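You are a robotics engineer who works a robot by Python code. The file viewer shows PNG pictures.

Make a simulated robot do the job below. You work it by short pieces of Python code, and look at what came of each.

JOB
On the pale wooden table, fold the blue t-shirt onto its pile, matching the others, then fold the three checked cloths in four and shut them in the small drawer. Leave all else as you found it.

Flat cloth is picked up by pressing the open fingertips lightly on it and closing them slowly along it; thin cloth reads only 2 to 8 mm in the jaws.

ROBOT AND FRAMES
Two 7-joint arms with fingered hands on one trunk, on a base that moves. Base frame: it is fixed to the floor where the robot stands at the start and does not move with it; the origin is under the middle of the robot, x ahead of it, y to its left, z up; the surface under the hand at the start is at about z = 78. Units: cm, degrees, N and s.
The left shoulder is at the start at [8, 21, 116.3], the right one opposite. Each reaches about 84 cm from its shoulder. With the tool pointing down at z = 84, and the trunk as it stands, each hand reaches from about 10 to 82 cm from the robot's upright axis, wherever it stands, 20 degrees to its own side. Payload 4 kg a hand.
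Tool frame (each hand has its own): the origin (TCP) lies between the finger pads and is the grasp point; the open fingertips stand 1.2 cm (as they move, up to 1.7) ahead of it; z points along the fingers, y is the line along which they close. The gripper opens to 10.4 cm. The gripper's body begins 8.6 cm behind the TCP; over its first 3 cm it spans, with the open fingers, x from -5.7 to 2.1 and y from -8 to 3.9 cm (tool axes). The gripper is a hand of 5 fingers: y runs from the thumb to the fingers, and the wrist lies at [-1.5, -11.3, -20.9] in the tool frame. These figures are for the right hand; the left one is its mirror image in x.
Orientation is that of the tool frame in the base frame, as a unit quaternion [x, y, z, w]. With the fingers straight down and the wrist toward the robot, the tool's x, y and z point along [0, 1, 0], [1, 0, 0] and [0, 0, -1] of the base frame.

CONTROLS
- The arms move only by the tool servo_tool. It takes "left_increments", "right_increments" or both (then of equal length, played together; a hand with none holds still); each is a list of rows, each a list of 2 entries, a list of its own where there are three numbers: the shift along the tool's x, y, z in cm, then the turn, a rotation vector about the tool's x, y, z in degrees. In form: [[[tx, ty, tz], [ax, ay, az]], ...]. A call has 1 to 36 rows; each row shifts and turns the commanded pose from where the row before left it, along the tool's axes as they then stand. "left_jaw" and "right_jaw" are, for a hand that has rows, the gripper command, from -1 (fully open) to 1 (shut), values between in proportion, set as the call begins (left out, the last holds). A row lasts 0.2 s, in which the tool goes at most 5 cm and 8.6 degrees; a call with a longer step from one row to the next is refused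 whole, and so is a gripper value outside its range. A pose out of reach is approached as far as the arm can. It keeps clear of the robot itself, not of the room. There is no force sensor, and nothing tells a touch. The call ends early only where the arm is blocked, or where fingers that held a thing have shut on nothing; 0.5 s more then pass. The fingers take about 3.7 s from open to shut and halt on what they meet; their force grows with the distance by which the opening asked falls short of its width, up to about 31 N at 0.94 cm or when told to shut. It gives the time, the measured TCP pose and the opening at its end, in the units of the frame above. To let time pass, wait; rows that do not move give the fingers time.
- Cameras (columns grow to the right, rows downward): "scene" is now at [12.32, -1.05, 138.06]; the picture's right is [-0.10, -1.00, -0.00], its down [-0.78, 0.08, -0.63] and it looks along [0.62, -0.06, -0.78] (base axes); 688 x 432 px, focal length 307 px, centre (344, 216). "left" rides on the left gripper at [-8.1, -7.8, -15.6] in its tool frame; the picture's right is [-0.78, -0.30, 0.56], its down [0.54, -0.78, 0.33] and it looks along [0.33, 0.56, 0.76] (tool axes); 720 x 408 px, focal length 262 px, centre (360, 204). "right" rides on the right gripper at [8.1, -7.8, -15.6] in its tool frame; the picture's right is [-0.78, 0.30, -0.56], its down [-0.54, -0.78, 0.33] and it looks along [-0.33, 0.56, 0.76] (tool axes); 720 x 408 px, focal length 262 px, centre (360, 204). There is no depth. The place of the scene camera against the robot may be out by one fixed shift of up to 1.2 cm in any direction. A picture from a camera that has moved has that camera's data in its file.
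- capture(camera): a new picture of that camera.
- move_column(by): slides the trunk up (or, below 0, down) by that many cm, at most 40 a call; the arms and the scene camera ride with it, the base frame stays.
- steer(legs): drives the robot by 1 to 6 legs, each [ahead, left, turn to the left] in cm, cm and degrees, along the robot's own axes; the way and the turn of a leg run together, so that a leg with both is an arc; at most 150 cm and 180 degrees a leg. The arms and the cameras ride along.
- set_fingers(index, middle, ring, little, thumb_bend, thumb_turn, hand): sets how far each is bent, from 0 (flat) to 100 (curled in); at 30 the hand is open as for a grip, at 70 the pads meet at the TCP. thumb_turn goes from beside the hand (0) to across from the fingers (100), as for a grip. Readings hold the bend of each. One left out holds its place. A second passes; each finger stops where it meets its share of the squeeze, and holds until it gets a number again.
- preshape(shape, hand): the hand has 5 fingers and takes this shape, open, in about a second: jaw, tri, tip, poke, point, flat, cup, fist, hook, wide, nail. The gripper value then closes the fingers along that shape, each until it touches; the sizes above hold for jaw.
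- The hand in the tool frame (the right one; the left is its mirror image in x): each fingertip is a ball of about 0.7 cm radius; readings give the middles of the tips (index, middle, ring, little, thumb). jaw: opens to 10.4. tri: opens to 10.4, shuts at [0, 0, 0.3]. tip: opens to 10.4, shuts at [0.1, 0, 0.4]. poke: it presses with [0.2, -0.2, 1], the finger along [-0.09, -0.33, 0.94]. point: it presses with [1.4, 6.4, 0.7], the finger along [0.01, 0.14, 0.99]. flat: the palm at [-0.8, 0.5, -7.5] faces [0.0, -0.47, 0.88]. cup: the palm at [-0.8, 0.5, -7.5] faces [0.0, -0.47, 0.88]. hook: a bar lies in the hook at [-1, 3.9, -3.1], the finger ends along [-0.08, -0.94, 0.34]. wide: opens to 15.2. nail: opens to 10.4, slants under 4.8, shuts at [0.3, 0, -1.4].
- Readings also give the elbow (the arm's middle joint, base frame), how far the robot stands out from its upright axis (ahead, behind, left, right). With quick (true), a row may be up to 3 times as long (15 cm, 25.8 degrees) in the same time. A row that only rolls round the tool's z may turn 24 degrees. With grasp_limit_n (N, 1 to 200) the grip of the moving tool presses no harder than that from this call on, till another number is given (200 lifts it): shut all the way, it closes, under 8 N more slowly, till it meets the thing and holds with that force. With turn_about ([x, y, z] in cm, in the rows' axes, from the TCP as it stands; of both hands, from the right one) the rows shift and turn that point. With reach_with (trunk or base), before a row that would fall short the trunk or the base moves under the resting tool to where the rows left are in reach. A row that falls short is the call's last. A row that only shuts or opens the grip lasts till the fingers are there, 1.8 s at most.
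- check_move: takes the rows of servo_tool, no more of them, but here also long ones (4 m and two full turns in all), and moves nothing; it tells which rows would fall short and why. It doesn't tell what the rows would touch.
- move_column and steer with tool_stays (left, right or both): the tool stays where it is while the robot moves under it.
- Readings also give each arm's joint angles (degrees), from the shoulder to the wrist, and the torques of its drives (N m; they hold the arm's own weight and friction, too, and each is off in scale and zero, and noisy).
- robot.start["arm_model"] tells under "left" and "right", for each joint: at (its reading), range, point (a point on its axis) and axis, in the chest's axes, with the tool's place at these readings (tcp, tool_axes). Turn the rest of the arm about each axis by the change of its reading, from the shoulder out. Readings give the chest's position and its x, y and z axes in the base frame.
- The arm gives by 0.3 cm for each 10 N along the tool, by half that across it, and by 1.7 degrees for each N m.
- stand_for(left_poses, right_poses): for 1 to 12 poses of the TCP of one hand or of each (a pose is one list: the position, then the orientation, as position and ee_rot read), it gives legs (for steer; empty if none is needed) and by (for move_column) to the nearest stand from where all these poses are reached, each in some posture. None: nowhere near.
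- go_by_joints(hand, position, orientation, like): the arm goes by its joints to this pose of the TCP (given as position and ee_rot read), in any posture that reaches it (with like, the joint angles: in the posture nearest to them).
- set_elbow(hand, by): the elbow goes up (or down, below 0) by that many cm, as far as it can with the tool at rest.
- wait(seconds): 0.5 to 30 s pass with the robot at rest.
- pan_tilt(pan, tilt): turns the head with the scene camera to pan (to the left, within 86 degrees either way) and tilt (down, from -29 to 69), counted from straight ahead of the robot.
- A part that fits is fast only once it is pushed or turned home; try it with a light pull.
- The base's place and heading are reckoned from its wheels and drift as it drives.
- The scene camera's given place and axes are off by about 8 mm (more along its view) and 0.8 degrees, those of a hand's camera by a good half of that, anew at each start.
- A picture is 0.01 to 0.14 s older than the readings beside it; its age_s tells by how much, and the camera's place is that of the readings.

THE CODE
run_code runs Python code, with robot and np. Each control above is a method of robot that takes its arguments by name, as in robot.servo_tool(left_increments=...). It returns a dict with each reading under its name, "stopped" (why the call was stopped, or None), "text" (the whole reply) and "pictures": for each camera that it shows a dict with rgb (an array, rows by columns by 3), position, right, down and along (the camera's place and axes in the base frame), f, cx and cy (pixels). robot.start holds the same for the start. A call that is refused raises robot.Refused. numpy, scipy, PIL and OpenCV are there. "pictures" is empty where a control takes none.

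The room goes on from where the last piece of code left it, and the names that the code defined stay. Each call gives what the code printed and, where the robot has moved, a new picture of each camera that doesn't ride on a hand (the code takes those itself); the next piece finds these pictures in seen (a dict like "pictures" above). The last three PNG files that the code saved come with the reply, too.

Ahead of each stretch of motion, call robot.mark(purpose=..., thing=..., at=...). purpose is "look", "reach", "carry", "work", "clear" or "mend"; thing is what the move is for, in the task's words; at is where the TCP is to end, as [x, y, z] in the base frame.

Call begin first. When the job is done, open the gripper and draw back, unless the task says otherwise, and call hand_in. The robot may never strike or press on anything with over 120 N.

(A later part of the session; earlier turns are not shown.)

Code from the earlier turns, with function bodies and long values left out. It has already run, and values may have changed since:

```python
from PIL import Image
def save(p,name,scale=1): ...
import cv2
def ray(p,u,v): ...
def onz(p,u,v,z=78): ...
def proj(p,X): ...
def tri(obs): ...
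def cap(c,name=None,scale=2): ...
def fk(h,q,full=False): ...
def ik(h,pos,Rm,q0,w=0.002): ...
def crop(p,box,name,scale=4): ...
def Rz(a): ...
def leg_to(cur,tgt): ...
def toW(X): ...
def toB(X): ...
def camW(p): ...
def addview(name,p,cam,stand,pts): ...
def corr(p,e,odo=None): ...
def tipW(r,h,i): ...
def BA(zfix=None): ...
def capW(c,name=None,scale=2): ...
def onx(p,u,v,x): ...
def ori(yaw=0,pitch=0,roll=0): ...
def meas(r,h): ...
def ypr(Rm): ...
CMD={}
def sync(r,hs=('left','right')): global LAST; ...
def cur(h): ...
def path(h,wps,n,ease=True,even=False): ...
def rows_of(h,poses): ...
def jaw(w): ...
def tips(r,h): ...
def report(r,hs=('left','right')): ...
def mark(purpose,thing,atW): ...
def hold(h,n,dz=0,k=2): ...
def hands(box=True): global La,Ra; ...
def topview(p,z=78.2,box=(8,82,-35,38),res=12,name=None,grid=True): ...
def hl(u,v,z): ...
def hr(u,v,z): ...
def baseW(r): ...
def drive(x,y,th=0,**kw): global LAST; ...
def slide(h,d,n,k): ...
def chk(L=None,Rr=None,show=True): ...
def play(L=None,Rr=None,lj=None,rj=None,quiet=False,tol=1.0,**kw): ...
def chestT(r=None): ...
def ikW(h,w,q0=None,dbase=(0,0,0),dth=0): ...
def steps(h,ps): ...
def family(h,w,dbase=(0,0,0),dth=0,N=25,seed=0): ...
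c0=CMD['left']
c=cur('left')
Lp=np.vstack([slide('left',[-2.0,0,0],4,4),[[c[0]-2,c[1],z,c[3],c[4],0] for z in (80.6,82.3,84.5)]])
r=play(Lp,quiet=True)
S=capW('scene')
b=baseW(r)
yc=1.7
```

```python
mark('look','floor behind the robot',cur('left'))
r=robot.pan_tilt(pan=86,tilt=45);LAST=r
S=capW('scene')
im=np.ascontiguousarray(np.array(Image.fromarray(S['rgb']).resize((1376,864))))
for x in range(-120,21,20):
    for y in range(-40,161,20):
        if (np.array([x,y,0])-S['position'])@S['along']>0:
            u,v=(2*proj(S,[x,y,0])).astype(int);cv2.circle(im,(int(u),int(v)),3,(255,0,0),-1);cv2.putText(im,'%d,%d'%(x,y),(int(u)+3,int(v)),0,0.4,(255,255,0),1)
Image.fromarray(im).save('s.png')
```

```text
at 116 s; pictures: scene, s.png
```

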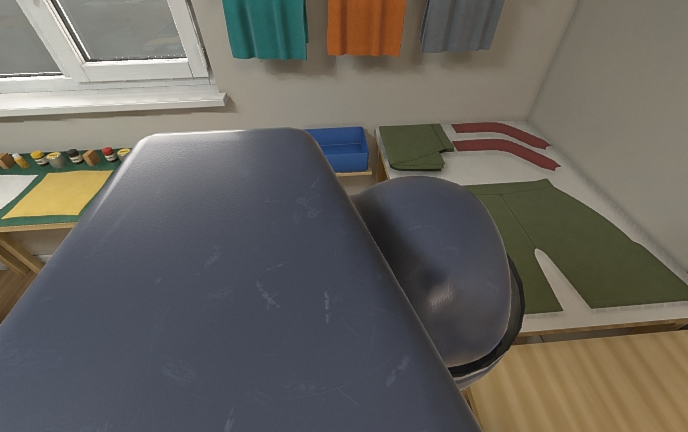

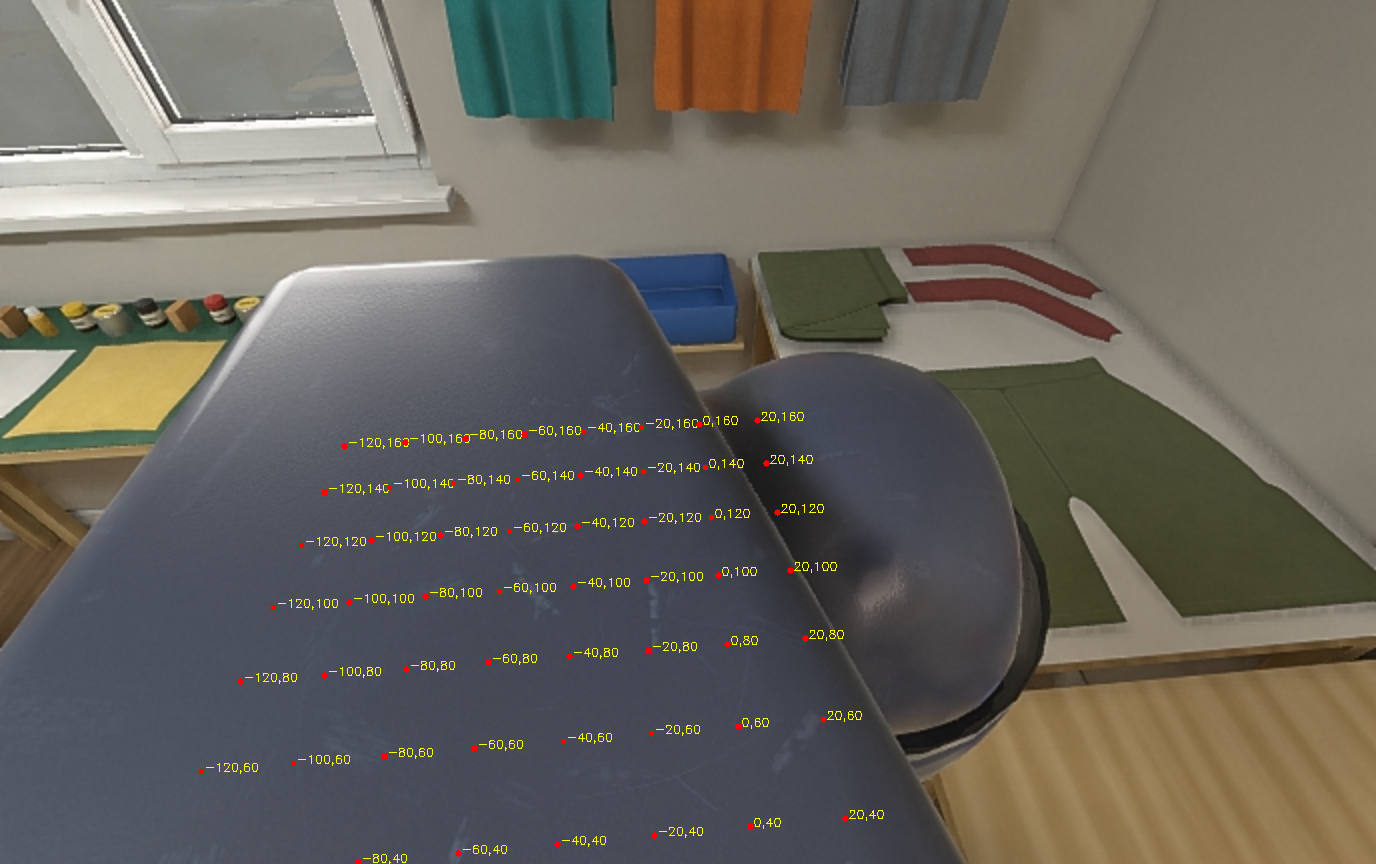

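```python
mark('reach','blue t-shirt, collar end',[11.3,8.5,78.3])
r=robot.pan_tilt(pan=0,tilt=50);LAST=r
r=drive(-40,1.7,0)
report(r)
S=capW('scene'); topview(S,78.8,box=(-5,40,-22,26),res=18,name='t.png');
La=capW('left','l.png')
for h,sg in (('left',1),('right',-1)):
    chk(**{('L' if h=='left' else 'Rr'):path(h,[[0,1.7+sg*11,82,0,30,-10*sg],[3,1.7+sg*8,78,0,58,-20*sg],[11.3,1.7+sg*7,78.3,0,58,-20*sg],[22,1.7+sg*7,92,0,35,-20*sg],[28,1.7+sg*7,106,0,10,-20*sg]],36)})
```

```text
base [-40.35   1.63   0.1 ] None
t 120.5 stopped None
left [-1.83  3.1  84.43] [ 5.89 -1.51 -0.24] dev [0. 0. 0.] w 9.6 bend [31.0, 32.0, 32.0, 32.0, 35.0, 98.0] 
   q [29.7, 7.0, -79.3, 103.0, -22.2, -83.8, 55.2] tq [-1.04, 2.5, 0.56, 5.15, -0.58, 0.68, 0.05] elb [-30.55  26.09  96.4 ] 
   tipz [84.03 83.93 84.25 86.08 84.36]
right [  2.06 -22.    96.95] [ 0.14 -0.2   0.16] dev [0. 0. 0.] w 3.96 bend [55.0, 55.0, 55.0, 55.0, 55.0, 100.0] 
   q [66.9, 97.2, -116.5, 123.4, 40.0, -49.5, 80.1] tq [0.07, 7.96, 3.56, 1.44, -0.41, 0.21, -0.12] elb [-22.62 -47.17 130.9 ] 
   tipz [96.5  96.49 96.86 98.16 96.61]
every row is in reach
right hand would fall short: row 24 (row 24: the arm can't take that pose from this posture; short by 1.5 cm and 2.0 degrees; another posture of the arm reaches the last pose; with reach_with the robot looks for a place from which the rows are in reach)
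at 121 s; pictures: scene, t.png, l.png
```

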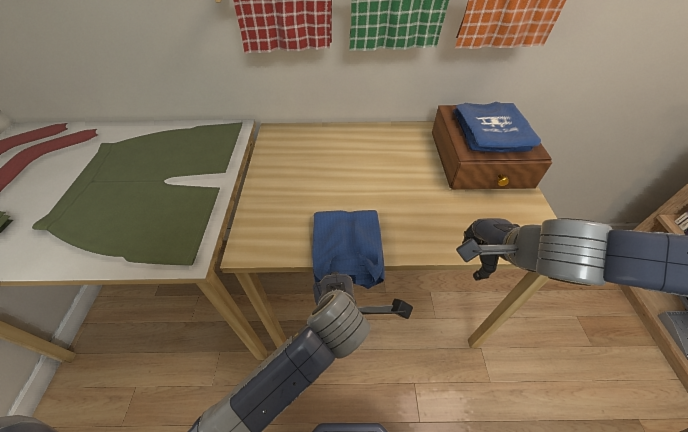

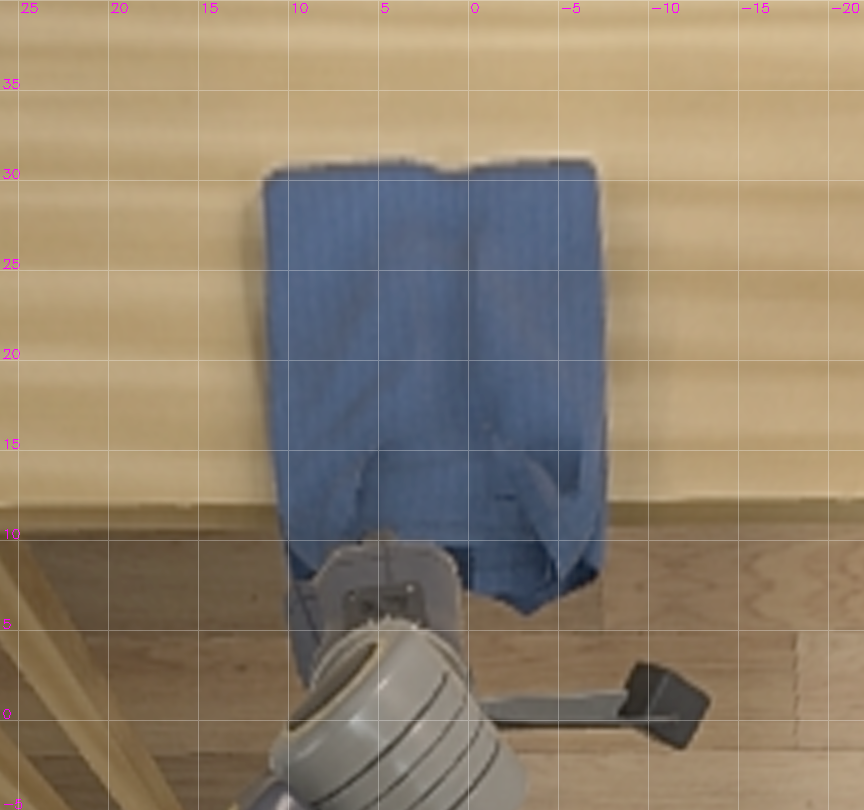

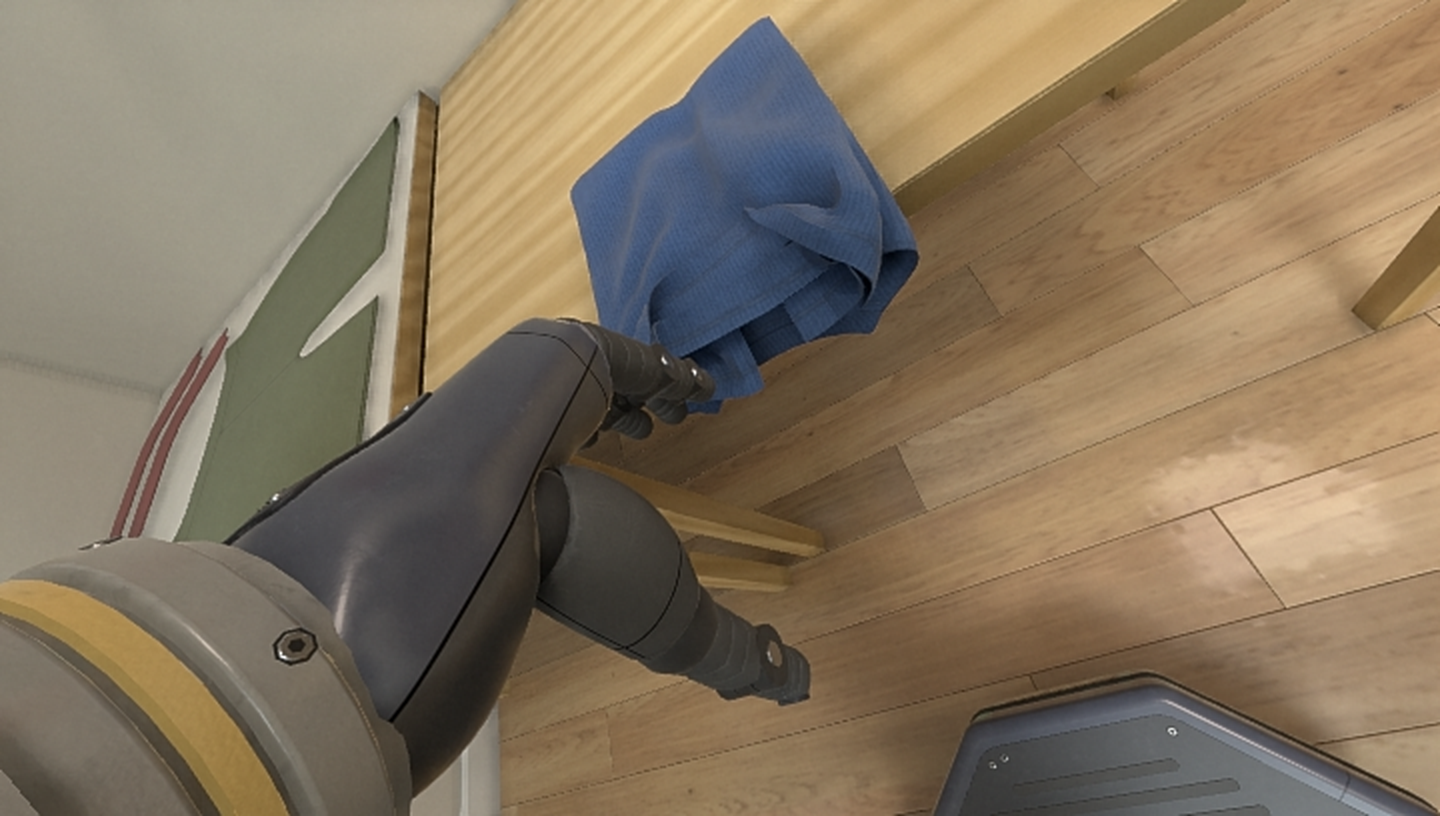

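```python
yc=1.5
Lp=path('left',[[-1.5,yc+8,82,2,28,-9],[1.5,yc+6.8,78.2,0,58,-20]],16)
print(steps('left',Lp))
r=play(Lp,lj=8)
qL=np.array(r['left_joint angles'])
wR=[1.5,yc-6.8,78.2,0,58,20]
qg,e=ikW('right',wR,qL);print(qg,e)
q0=np.array(r['right_joint angles']);C,CA=chestT()
for a in np.linspace(0,1,9):
    T,A,pts,_=fk('right',q0+(qg-q0)*a,True); print(round(a,2),C+CA@T,'cam',C+CA@(T+A@np.array([8.1,-7.8,-15.6])),'wrist',C+CA@pts[5])
chk(path('left',[[11.3,yc+6.6,78.3,0,58,-20],[22,yc+6.6,92,0,35,-20],[28,yc+6.6,106,0,10,-20]],36))
```

```text
(np.float64(1.1), np.float64(5.5))
t 124.1 stopped None
left [ 1.49  8.35 78.14] [  0.14  57.93 -19.88] dev [-0.01  0.05 -0.06] w 7.92 bend [39.0, 39.0, 39.0, 40.0, 39.0, 99.0] 
   q [31.4, -20.5, -25.7, 62.3, -29.5, 53.5, 22.4] tq [-0.38, -1.07, -1.15, 5.31, 0.18, 1.41, -0.02] elb [-43.29  17.17  98.8 ] 
   tipz [82.07 81.78 81.63 82.18 73.94]
[ 30.61 -19.87 -24.61  62.24 -30.34  53.51  23.67] 7.400032268622688e-05
0.0 [  1.88 -21.85  97.08] cam [ -5.92 -13.82 112.72] wrist [ -9.44 -23.45 118.01]
0.12 [  9.98 -11.31 102.58] cam [ -3.28  -9.79 116.42] wrist [ -5.32 -21.02 118.08]
0.25 [ 15.54  -5.4  109.66] cam [ -1.04  -8.26 118.99] wrist [ -1.76 -19.69 117.72]
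0.38 [ 19.51  -4.34 114.68] cam [  1.22  -8.42 119.03] wrist [  1.12 -19.48 115.77]
0.5 [ 22.19  -6.34 115.06] cam [  3.17  -9.16 115.75] wrist [  2.86 -19.82 111.35]
0.62 [ 22.94  -8.91 110.03] cam [  3.74  -9.42 109.07] wrist [  2.54 -19.84 104.27]
0.75 [ 20.51 -10.   100.58] cam [ 1.36 -8.48 99.74] wrist [ -0.98 -18.86  95.28]
0.88 [13.6  -8.69 88.98] cam [-5.46 -6.17 89.48] wrist [ -8.66 -16.71  86.04]
1.0 [ 1.5 -5.3 78.2] cam [-17.41  -3.03  80.82] wrist [-20.74 -13.87  78.73]
every row is in reach
at 124 s; pictures: scene
```

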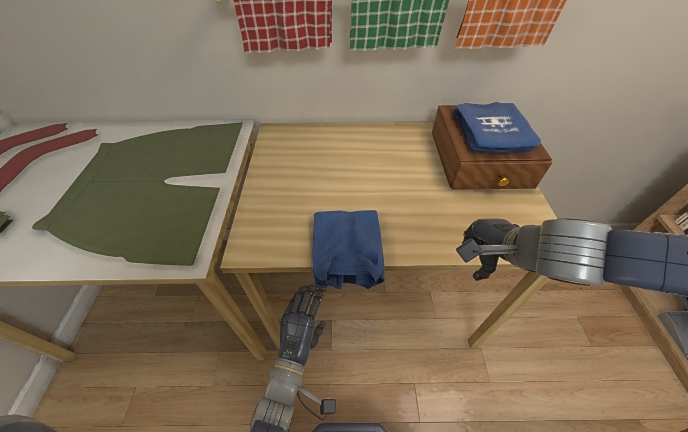

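```python
tail=[[11.3,yc-6.6,78.3,0,58,20],[22,yc-6.6,92,0,35,20],[28,yc-6.6,106,0,10,20]]
def multi(h,segs):
    c0=CMD[h];out=[]
    for wps,n in segs:
        p=path(h,wps,n);out.append(p);CMD[h]=(p[-1][:3],ori(*p[-1][3:]))
    CMD[h]=c0;return np.vstack(out)
for pre in ([[-1.5,yc-10,84,0,20,9]],[[-3,yc-9,84,0,0,0]],[[-1.5,yc-14,90,0,40,10]],[[0,yc-16,80,-10,10,0],[-1,yc-9,79,-5,35,10]],[[0,-14,90,15,25,0]]):
    print(pre)
    chk(None,multi('right',[(pre+[wR],18),(tail[:1],4),(tail[1:],14)]))
```

```text
[[-1.5, -8.5, 84, 0, 20, 9]]
right hand would fall short: row 28 (row 28: the arm can't take that pose from this posture; short by 1.7 cm and 2.0 degrees; another posture of the arm reaches the last pose; with reach_with the robot looks for a place from which the rows are in reach)
[[-3, -7.5, 84, 0, 0, 0]]
every row is in reach
[[-1.5, -12.5, 90, 0, 40, 10]]
right hand would fall short: row 7, 8, 9, 10, 11, 12, 13, 14, 15, 16, 17, 18, 35, 36 (row 7: joint 3 at its end (1 is at the shoulder); short by 0.4 cm and 1.0 degrees; another posture of the arm reaches the last pose; with reach_with the robot looks for a place from which the rows are in reach)
[[0, -14.5, 80, -10, 10, 0], [-1, -7.5, 79, -5, 35, 10]]
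right hand would fall short: row 13, 14, 15, 16, 17, 18, 33, 34, 35, 36 (row 13: joint 3 at its end (1 is at the shoulder); short by 1.6 cm and 8.0 degrees; another posture of the arm reaches the last pose; with reach_with the robot looks for a place from which the rows are in reach)
[[0, -14, 90, 15, 25, 0]]
right hand would fall short: row 10, 11, 12, 13, 14, 15, 16, 17, 18, 34, 35, 36 (row 10: joint 3 at its end (1 is at the shoulder); short by 1.8 cm and 4.0 degrees; another posture of the arm reaches the last pose; with reach_with the robot looks for a place from which the rows are in reach)
at 124 s; pictures: scene
```

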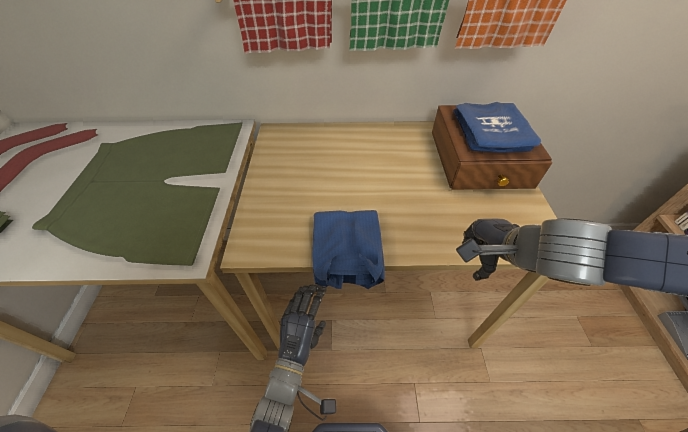

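```python
Rp=path('right',[[-3,yc-9,84,0,0,0],wR],22)
print(steps('right',Rp))
assert chk(None,multi('right',[([[-3,yc-9,84,0,0,0],wR],22),(tail[:1],3),(tail[1:],11)]))
r=play(None,Rp,rj=8)
La=capW('left','l.png');Ra=capW('right','r.png');S=capW('scene')
crop(S,(280,195,420,335),'c1.png',7)
```

```text
(np.float64(2.2), np.float64(8.3))
every row is in reach
t 131.7 stopped None
right [ 1.49 -5.2  78.23] [-0.04 58.07 19.98] dev [-0.01  0.1   0.03] w 7.85 bend [40.0, 40.0, 40.0, 42.0, 40.0, 99.0] 
   q [11.6, -17.7, -17.6, 62.4, -14.5, 51.1, 15.6] tq [0.77, 0.69, -0.04, 7.64, 0.12, 1.08, -0.11] elb [-43.4  -17.57  98.3 ] 
   tipz [82.07 81.83 81.75 81.96 74.03]
at 132 s; pictures: scene, l.png, r.png, c1.png
```

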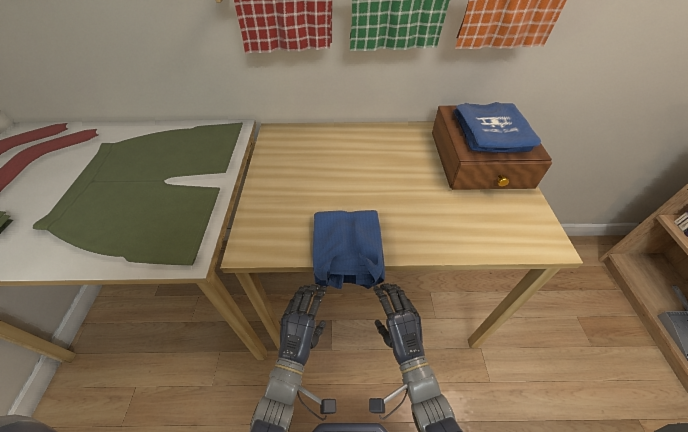

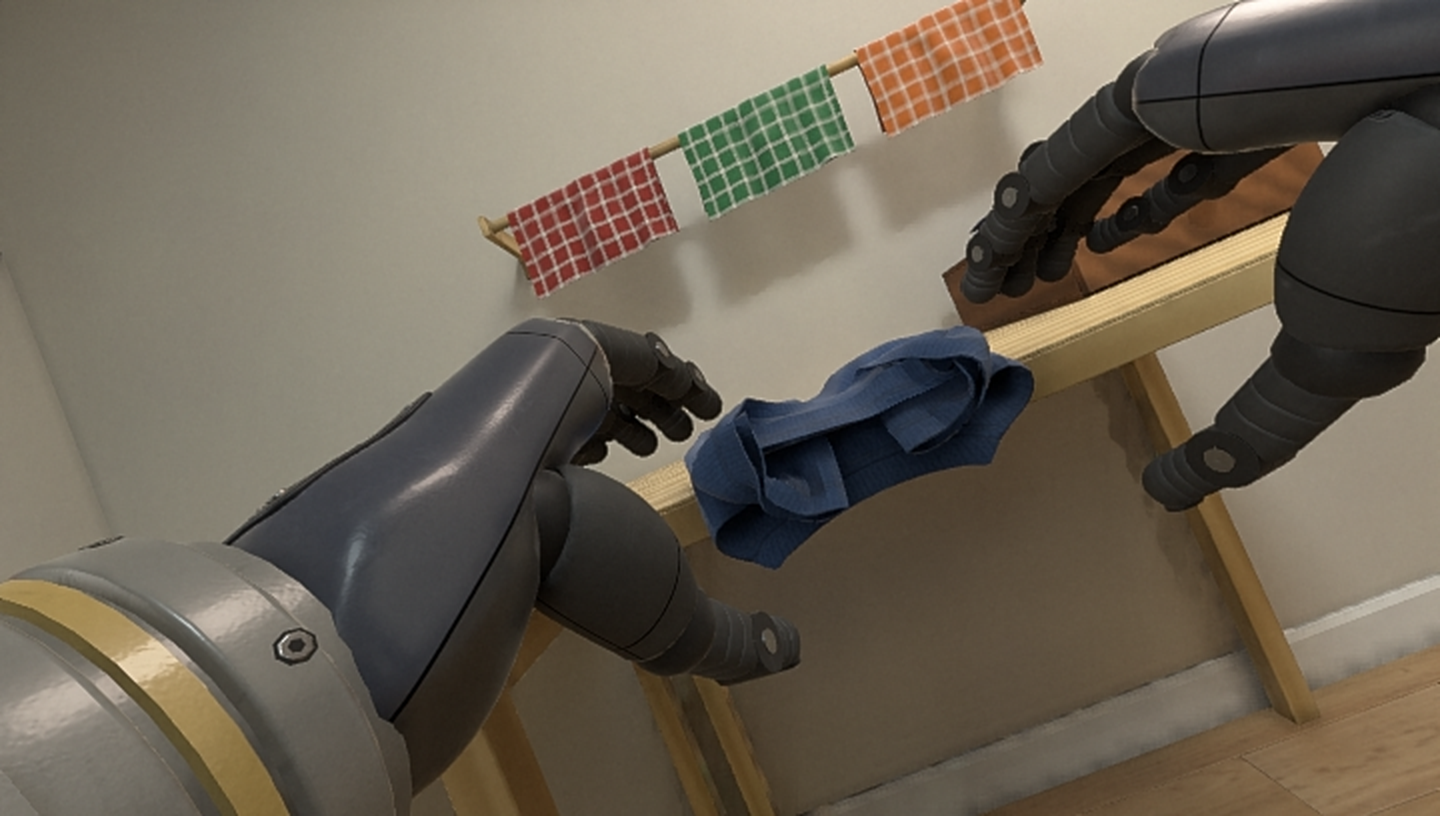

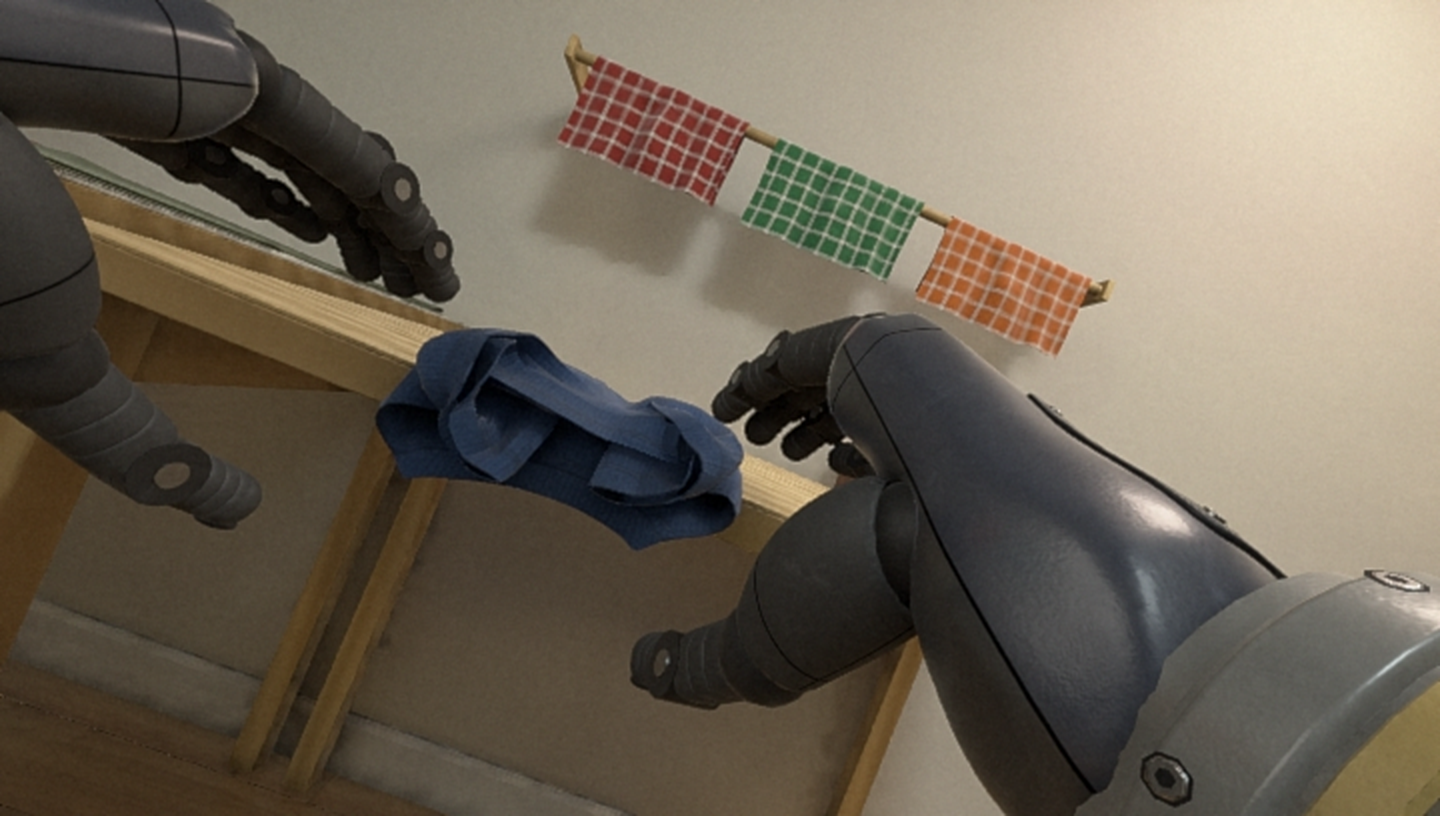

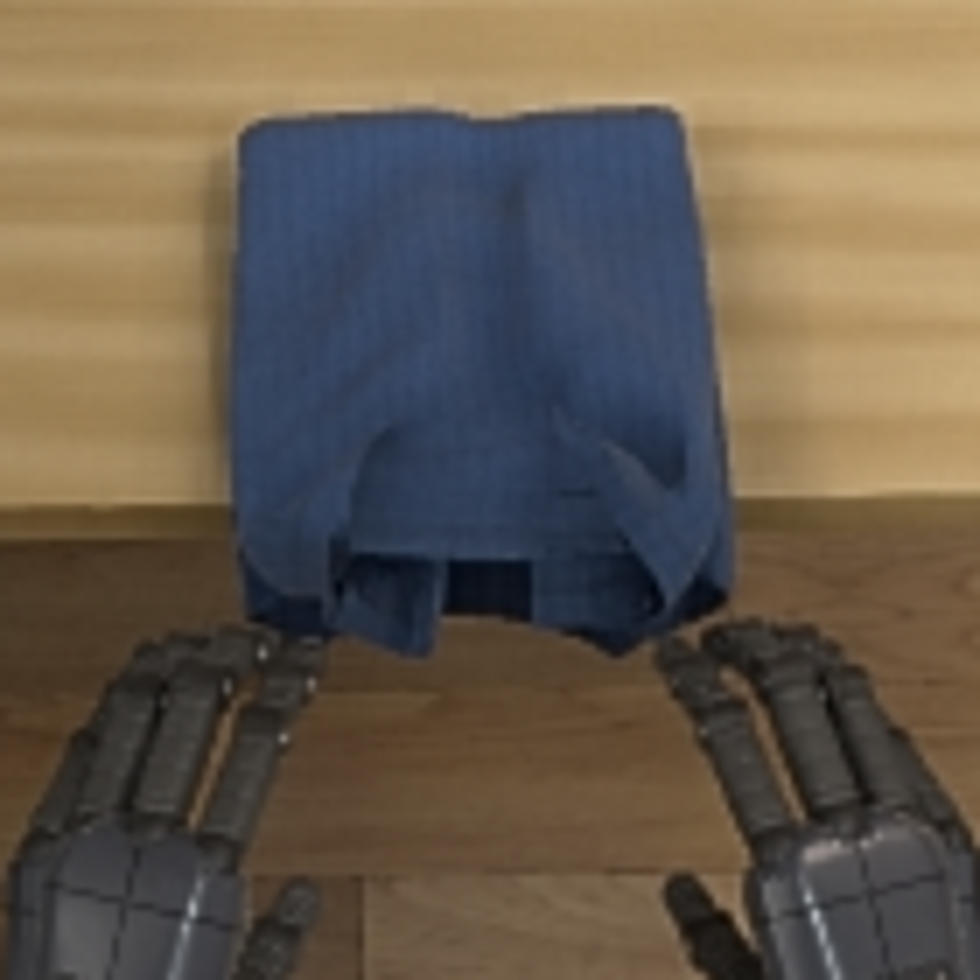

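```python
def T2(l,rr,s=None):
    o=[(La,l[0]/2,l[1]/2),(Ra,rr[0]/2,rr[1]/2)]
    if s: o.append((S,280+s[0]/7,195+s[1]/7))
    X,res=tri(o);return X,np.abs(res).max().round(1)
print('neckL',T2((776,568),(405,478)))
print('neckR',T2((992,462),(637,549),(615,657)))
print('cornerL',T2((716,538),(378,410),(245,612)))
print('cornerR',T2((1032,372),(739,512),(730,592)))
print('ruffleL',T2((745,400),(503,337)))
print('ruffleR',T2((980,378),(695,455),(670,625)))
print('flapL',T2((847,508),(502,481),(432,657)))
print('flapR',T2((907,451),(591,485)))
print('table edge',onz(S,280+150/7,195+506/7,78.1),onz(S,280+850/7,195+495/7,78.1))
print('table face bottom',onx(La,1120/2,366/2,12.9),'top',onx(La,1110/2,316/2,12.9),onx(Ra,200/2,322/2,12.9),onx(Ra,215/2,285/2,12.9))
print(tips(r,'left'),tips(r,'right'))
```

```text
neckL (array([ 8.82,  8.02, 73.3 ]), np.float64(0.8))
neckR (array([ 7.99, -3.45, 74.39]), np.float64(0.8))
cornerL (array([ 9.11, 10.33, 75.78]), np.float64(2.8))
cornerR (array([ 9.01, -7.43, 77.54]), np.float64(1.1))
ruffleL (array([ 7.71,  6.08, 81.45]), np.float64(3.0))
ruffleR (array([ 7.05, -4.49, 78.97]), np.float64(7.3))
flapL (array([ 7.73,  3.51, 75.05]), np.float64(1.6))
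flapR (array([ 8.47, -0.18, 76.29]), np.float64(0.4))
table edge [12.36 13.75 78.1 ] [ 12.64 -12.23  78.1 ]
table face bottom [ 12.9  -13.79  75.33] top [ 12.9  -14.41  78.11] [12.9  22.74 75.64] [12.9  22.82 77.77]
[[ 4.12  7.64 82.14]
 [ 4.67  9.33 81.85]
 [ 4.84 11.06 81.7 ]
 [ 3.92 12.96 82.25]
 [-0.88  8.31 74.01]] [[ 4.13 -4.48 82.07]
 [ 4.63 -6.13 81.83]
 [ 4.81 -7.8  81.75]
 [ 4.09 -9.53 81.96]
 [-0.75 -5.12 74.03]]
at 132 s; pictures: none, as the robot has not moved
```

```python
yL,yR=8.0,-5.0
segL=[([[3,yL,76.9,0,80,-20],[11.3,yL,76.9,0,80,-20]],16)];segR=[([[3,yR,76.9,0,80,20],[11.3,yR,76.9,0,80,20]],16)]
def lift(y,sg): return [([[11.3,y,78.3,0,80,-20*sg]],2),([[16,y,85,0,60,-20*sg],[23,y,95,0,35,-20*sg],[28,y,106,0,8,-20*sg]],18)]
assert chk(multi('left',segL+lift(yL,1)),multi('right',segR+lift(yR,-1)))
r=play(multi('left',segL),multi('right',segR),lj=10.4,rj=10.4)
print(tips(r,'left'),tips(r,'right'))
La=capW('left','l.png');Ra=capW('right','r.png')
```

```text
left hand would fall short: row 11, 13, 15 (row 11: joint 4 at its end (1 is at the shoulder); short by 0.9 cm and 0.0 degrees; another posture of the arm reaches the last pose; with reach_with the robot looks for a place from which the rows are in reach)
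right hand would fall short: row 11, 13, 15 (row 11: joint 4 at its end (1 is at the shoulder); short by 0.8 cm and 0.0 degrees; another posture of the arm reaches the last pose; with reach_with the robot looks for a place from which the rows are in reach)
Traceback (most recent call last):
  File "code52", line 5, in <module>
    assert chk(multi('left',segL+lift(yL,1)),multi('right',segR+lift(yR,-1)))
           ~~~^^^^^^^^^^^^^^^^^^^^^^^^^^^^^^^^^^^^^^^^^^^^^^^^^^^^^^^^^^^^^^^
AssertionError
at 132 s; pictures: scene
```

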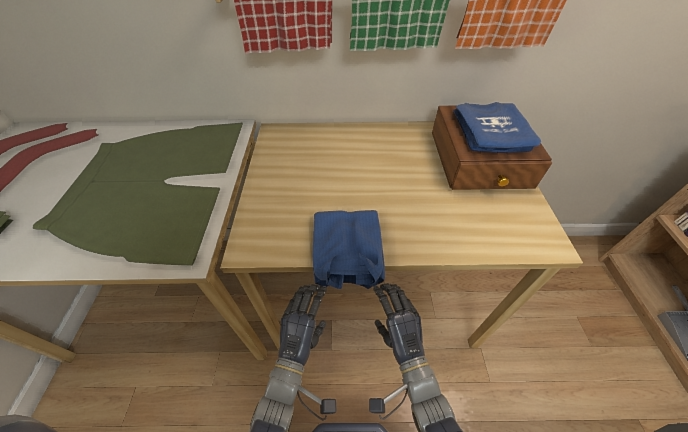

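```python
segL=[([[3,yL,77,0,69,-20],[12.4,yL,77,0,69,-20]],14)];segR=[([[3,yR,77,0,69,20],[12.4,yR,77,0,69,20]],14)]
def lift(y,sg): return [([[11.3,y,78.3,0,69,-20*sg]],3),([[16,y,85,0,55,-20*sg],[23,y,95,0,33,-20*sg],[28,y,106,0,8,-20*sg]],18)]
assert chk(multi('left',segL+lift(yL,1)),multi('right',segR+lift(yR,-1)))
r=play(multi('left',segL),multi('right',segR),lj=10.4,rj=10.4)
print(tips(r,'left'),tips(r,'right'))
La=capW('left','l.png');Ra=capW('right','r.png')
```

```text
every row is in reach
t 135.4 stopped None
left [12.41  8.04 76.97] [ -0.29  69.13 -19.81] dev [ 0.01  0.04 -0.03] w 9.87 bend [31.0, 30.0, 30.0, 30.0, 18.0, 97.0] 
   q [10.9, 16.2, -61.5, 23.4, 37.0, 73.8, 0.8] tq [-0.21, 5.99, 0.4, 3.72, -0.21, 1.37, 0.04] elb [-25.49  25.92  97.09] 
   tipz [82.35 82.17 82.25 82.4  71.37]
right [12.45 -4.87 77.03] [-0.53 69.15 20.4 ] dev [0.05 0.13 0.03] w 9.87 bend [30.0, 30.0, 30.0, 30.0, 34.0, 97.0] 
   q [1.8, 13.3, -33.7, 23.6, 17.0, 71.9, 4.8] tq [0.67, 5.89, 0.75, 6.81, -0.04, 0.97, -0.09] elb [-27.22 -20.47  96.6 ] 
   tipz [82.56 82.28 82.23 82.49 71.4 ]
[[14.54  7.34 82.35]
 [15.23  8.88 82.17]
 [15.39 10.74 82.25]
 [14.15 12.73 82.4 ]
 [10.39  8.01 71.37]] [[14.65 -4.17 82.56]
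 [15.18 -5.82 82.28]
 [15.42 -7.55 82.23]
 [14.15 -9.56 82.49]
 [10.43 -4.8  71.4 ]]
at 135 s; pictures: scene, l.png, r.png
```

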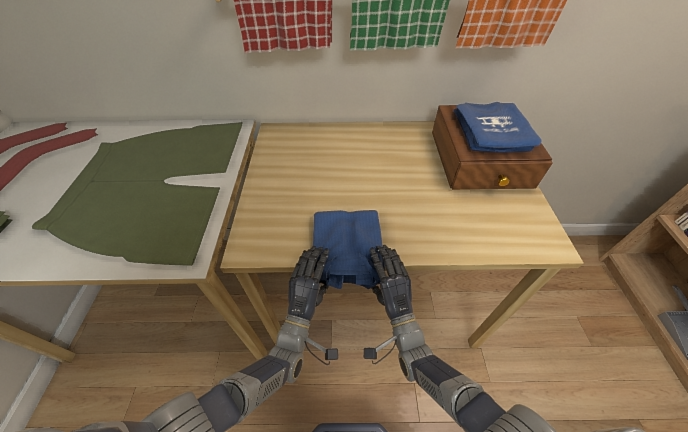

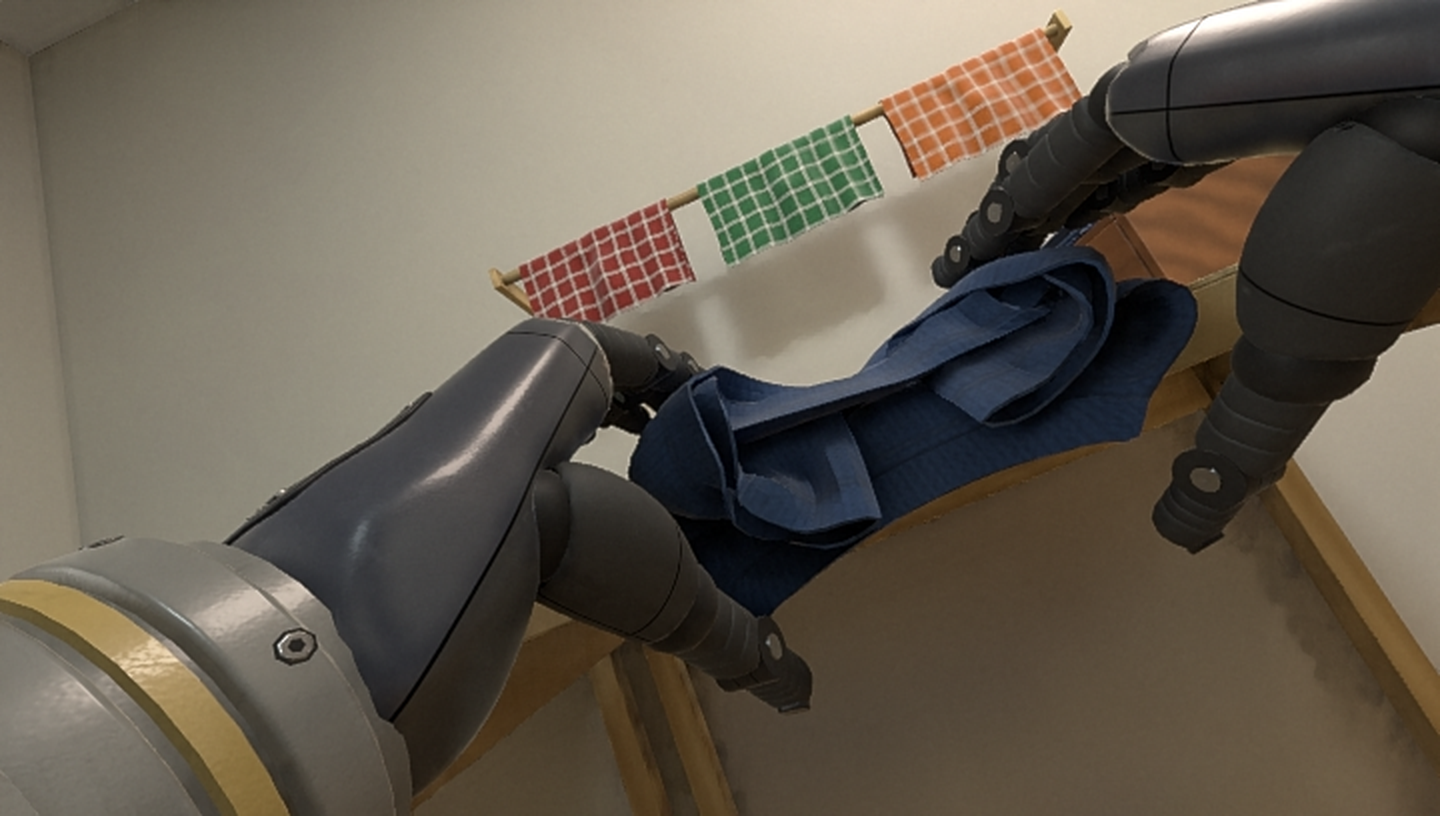

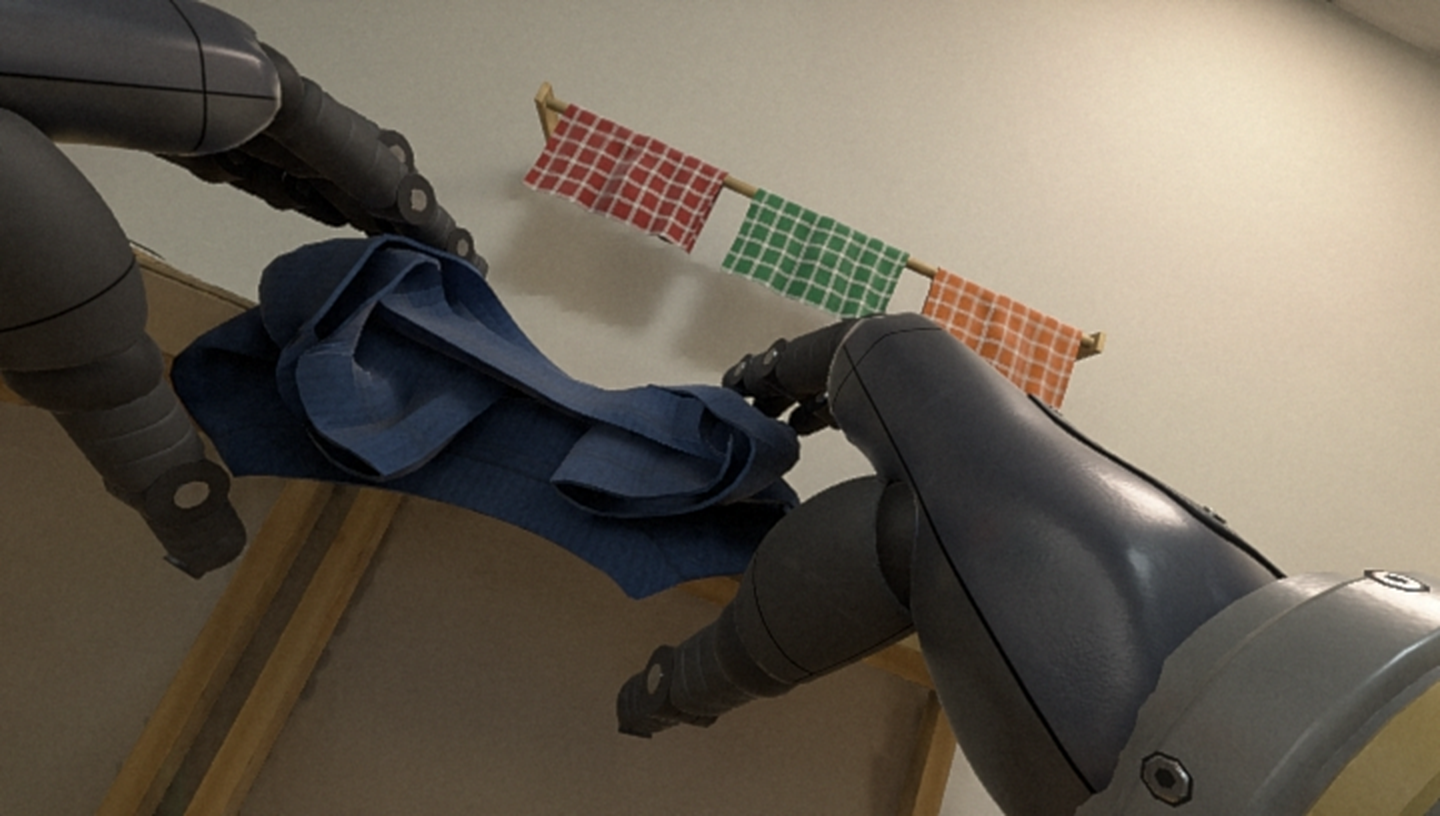

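```python
r=play(slide('left',[-1.0,0,1.4],20,16),slide('right',[-1.0,0,1.4],20,16),lj=0,rj=0)
print(tips(r,'left'),tips(r,'right'))
La=capW('left','l.png');Ra=capW('right','r.png')
```

```text
t 139.9 stopped None
left [11.56  7.99 78.9 ] [  0.3   70.02 -20.23] dev [ 0.16 -0.01  0.5 ] w 0.1 bend [66.0, 67.0, 70.0, 46.0, 67.0, 100.0] 
   q [23.9, 11.7, -64.7, 33.4, 27.6, 69.0, -0.1] tq [-0.89, 0.88, -0.46, -0.04, 0.07, -0.98, -0.11] elb [-28.32  26.58  96.7 ] 
   tipz [79.42 79.44 79.19 82.54 77.87]
right [11.59 -4.86 78.91] [-0.46 69.98 20.37] dev [0.19 0.14 0.51] w 0.0 bend [64.0, 69.0, 71.0, 72.0, 70.0, 100.0] 
   q [8.5, 8.2, -33.9, 33.5, 10.3, 67.5, 4.9] tq [0.27, 1.04, 0.24, 1.68, -0.07, -0.54, -0.09] elb [-30.04 -20.73  96.3 ] 
   tipz [79.53 79.31 78.92 78.94 77.94]
[[12.09  7.28 79.42]
 [12.7   9.06 79.44]
 [12.7  10.52 79.19]
 [13.29 12.45 82.54]
 [11.41  7.93 77.87]] [[12.29 -4.08 79.53]
 [12.75 -5.86 79.31]
 [12.79 -7.42 78.92]
 [11.91 -9.27 78.94]
 [11.49 -4.73 77.94]]
at 140 s; pictures: scene, l.png, r.png
```

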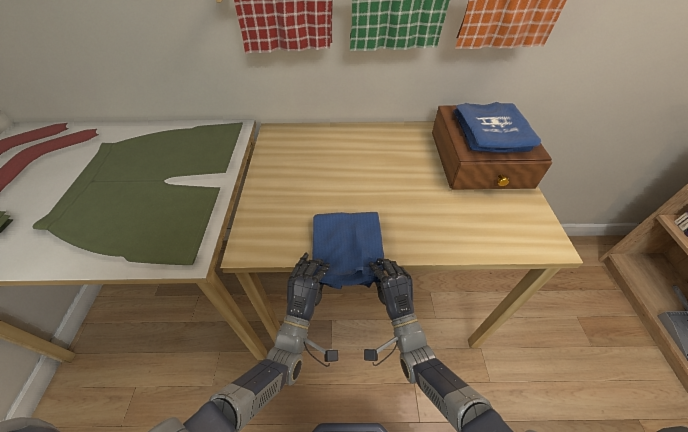

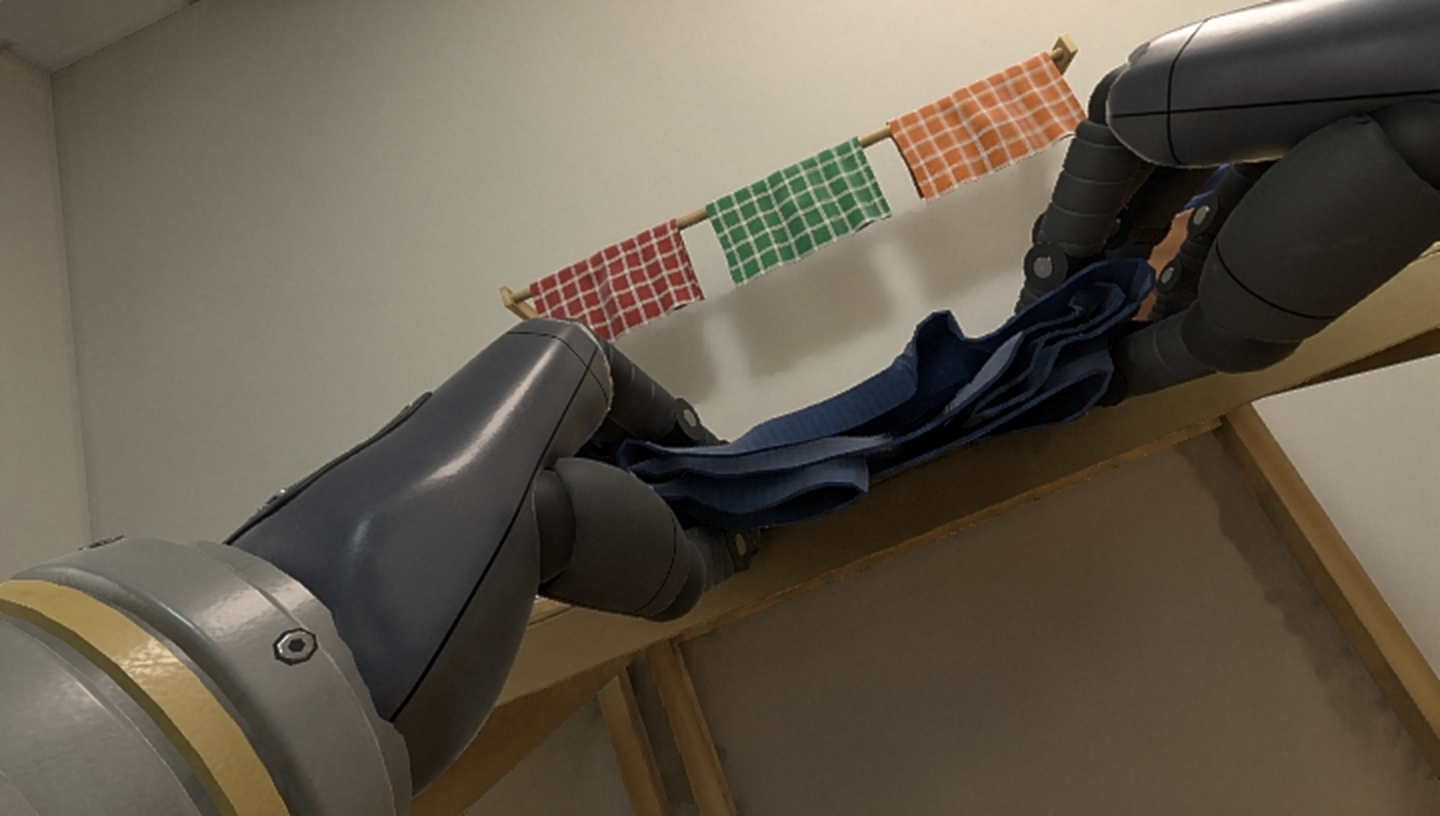

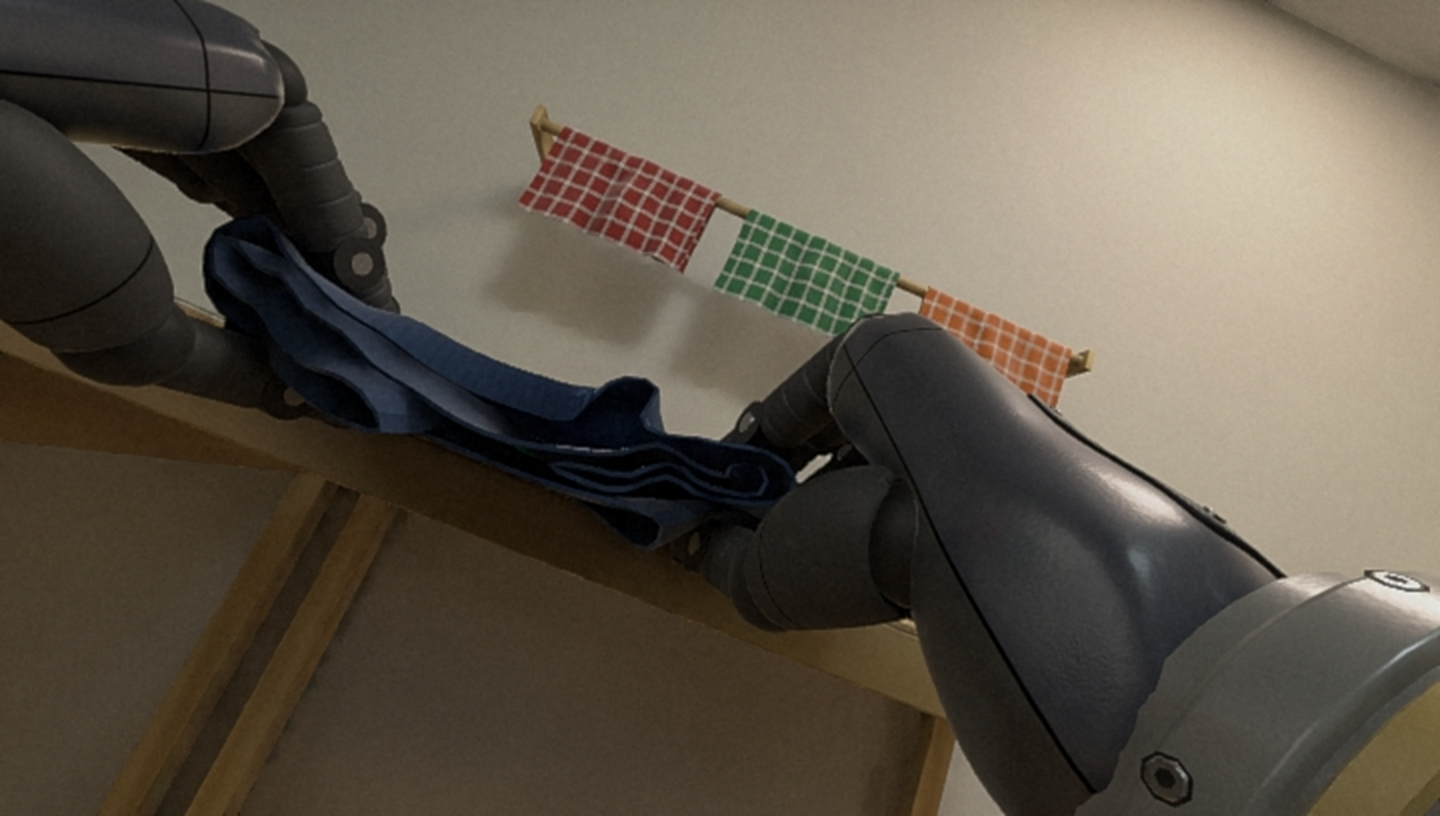

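```python
mark('carry','blue t-shirt onto its pile',[62,-39,96])
def both(wps,half=6.45,n=20,roll=20,**k):
    """wps: [x,ycentre,z,pitch]"""
    return (path('left',[[x,y+half,z,0,p,-roll] for x,y,z,p in wps],n,**k),path('right',[[x,y-half,z,0,p,roll] for x,y,z,p in wps],n,**k))
Lp,Rp=both([[11.6,1.55,80.5,68],[13,1,87,58],[13.5,-2,97,44],[10,-8,108,35],[5,-12.9,116,32]],n=26)
print(steps('left',Lp))
r=play(Lp,Rp)
print(r['left_fingertips'],r['right_fingertips'])
La=capW('left','l.png');Ra=capW('right','r.png')
```

```text
(np.float64(2.3), np.float64(2.9))
t 148.6 stopped None
left [  5.06  -6.59 115.98] [ -0.08  32.05 -19.75] dev [ 0.06 -0.14 -0.02] w 0.0 bend [67.0, 67.0, 72.0, 45.0, 67.0, 100.0] 
   q [-34.8, 32.0, -17.7, 118.7, -27.8, -86.5, 40.9] tq [-0.26, 9.76, 0.21, 2.83, -0.58, 1.28, 0.05] elb [-20.38  15.17  99.8 ] 
   tipz [116.13 115.89 115.45 117.92 115.22]
right [  5.06 -19.31 115.94] [-0.09 31.95 19.91] dev [ 0.06  0.04 -0.06] w 0.0 bend [65.0, 70.0, 73.0, 72.0, 70.0, 100.0] 
   q [-11.9, 29.6, 41.6, 134.5, 30.7, -101.8, -11.8] tq [0.91, 7.02, -0.52, 3.62, 0.47, 0.87, -0.06] elb [-19.55 -15.14  99.4 ] 
   tipz [115.99 115.68 115.28 115.78 115.26]
[[-0.69, 0.63, 0.48], [0.45, 0.81, 0.49], [2.68, 0.17, -0.18], [4.28, 4.14, -1.22], [-0.04, -1.06, 0.26]] [[0.58, 0.82, 0.69], [-1.09, 0.72, 0.41], [-2.72, -0.05, -0.19], [-4.24, 0.15, -1.23], [0.11, -0.9, 0.29]]
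at 149 s; pictures: scene, l.png, r.png
```

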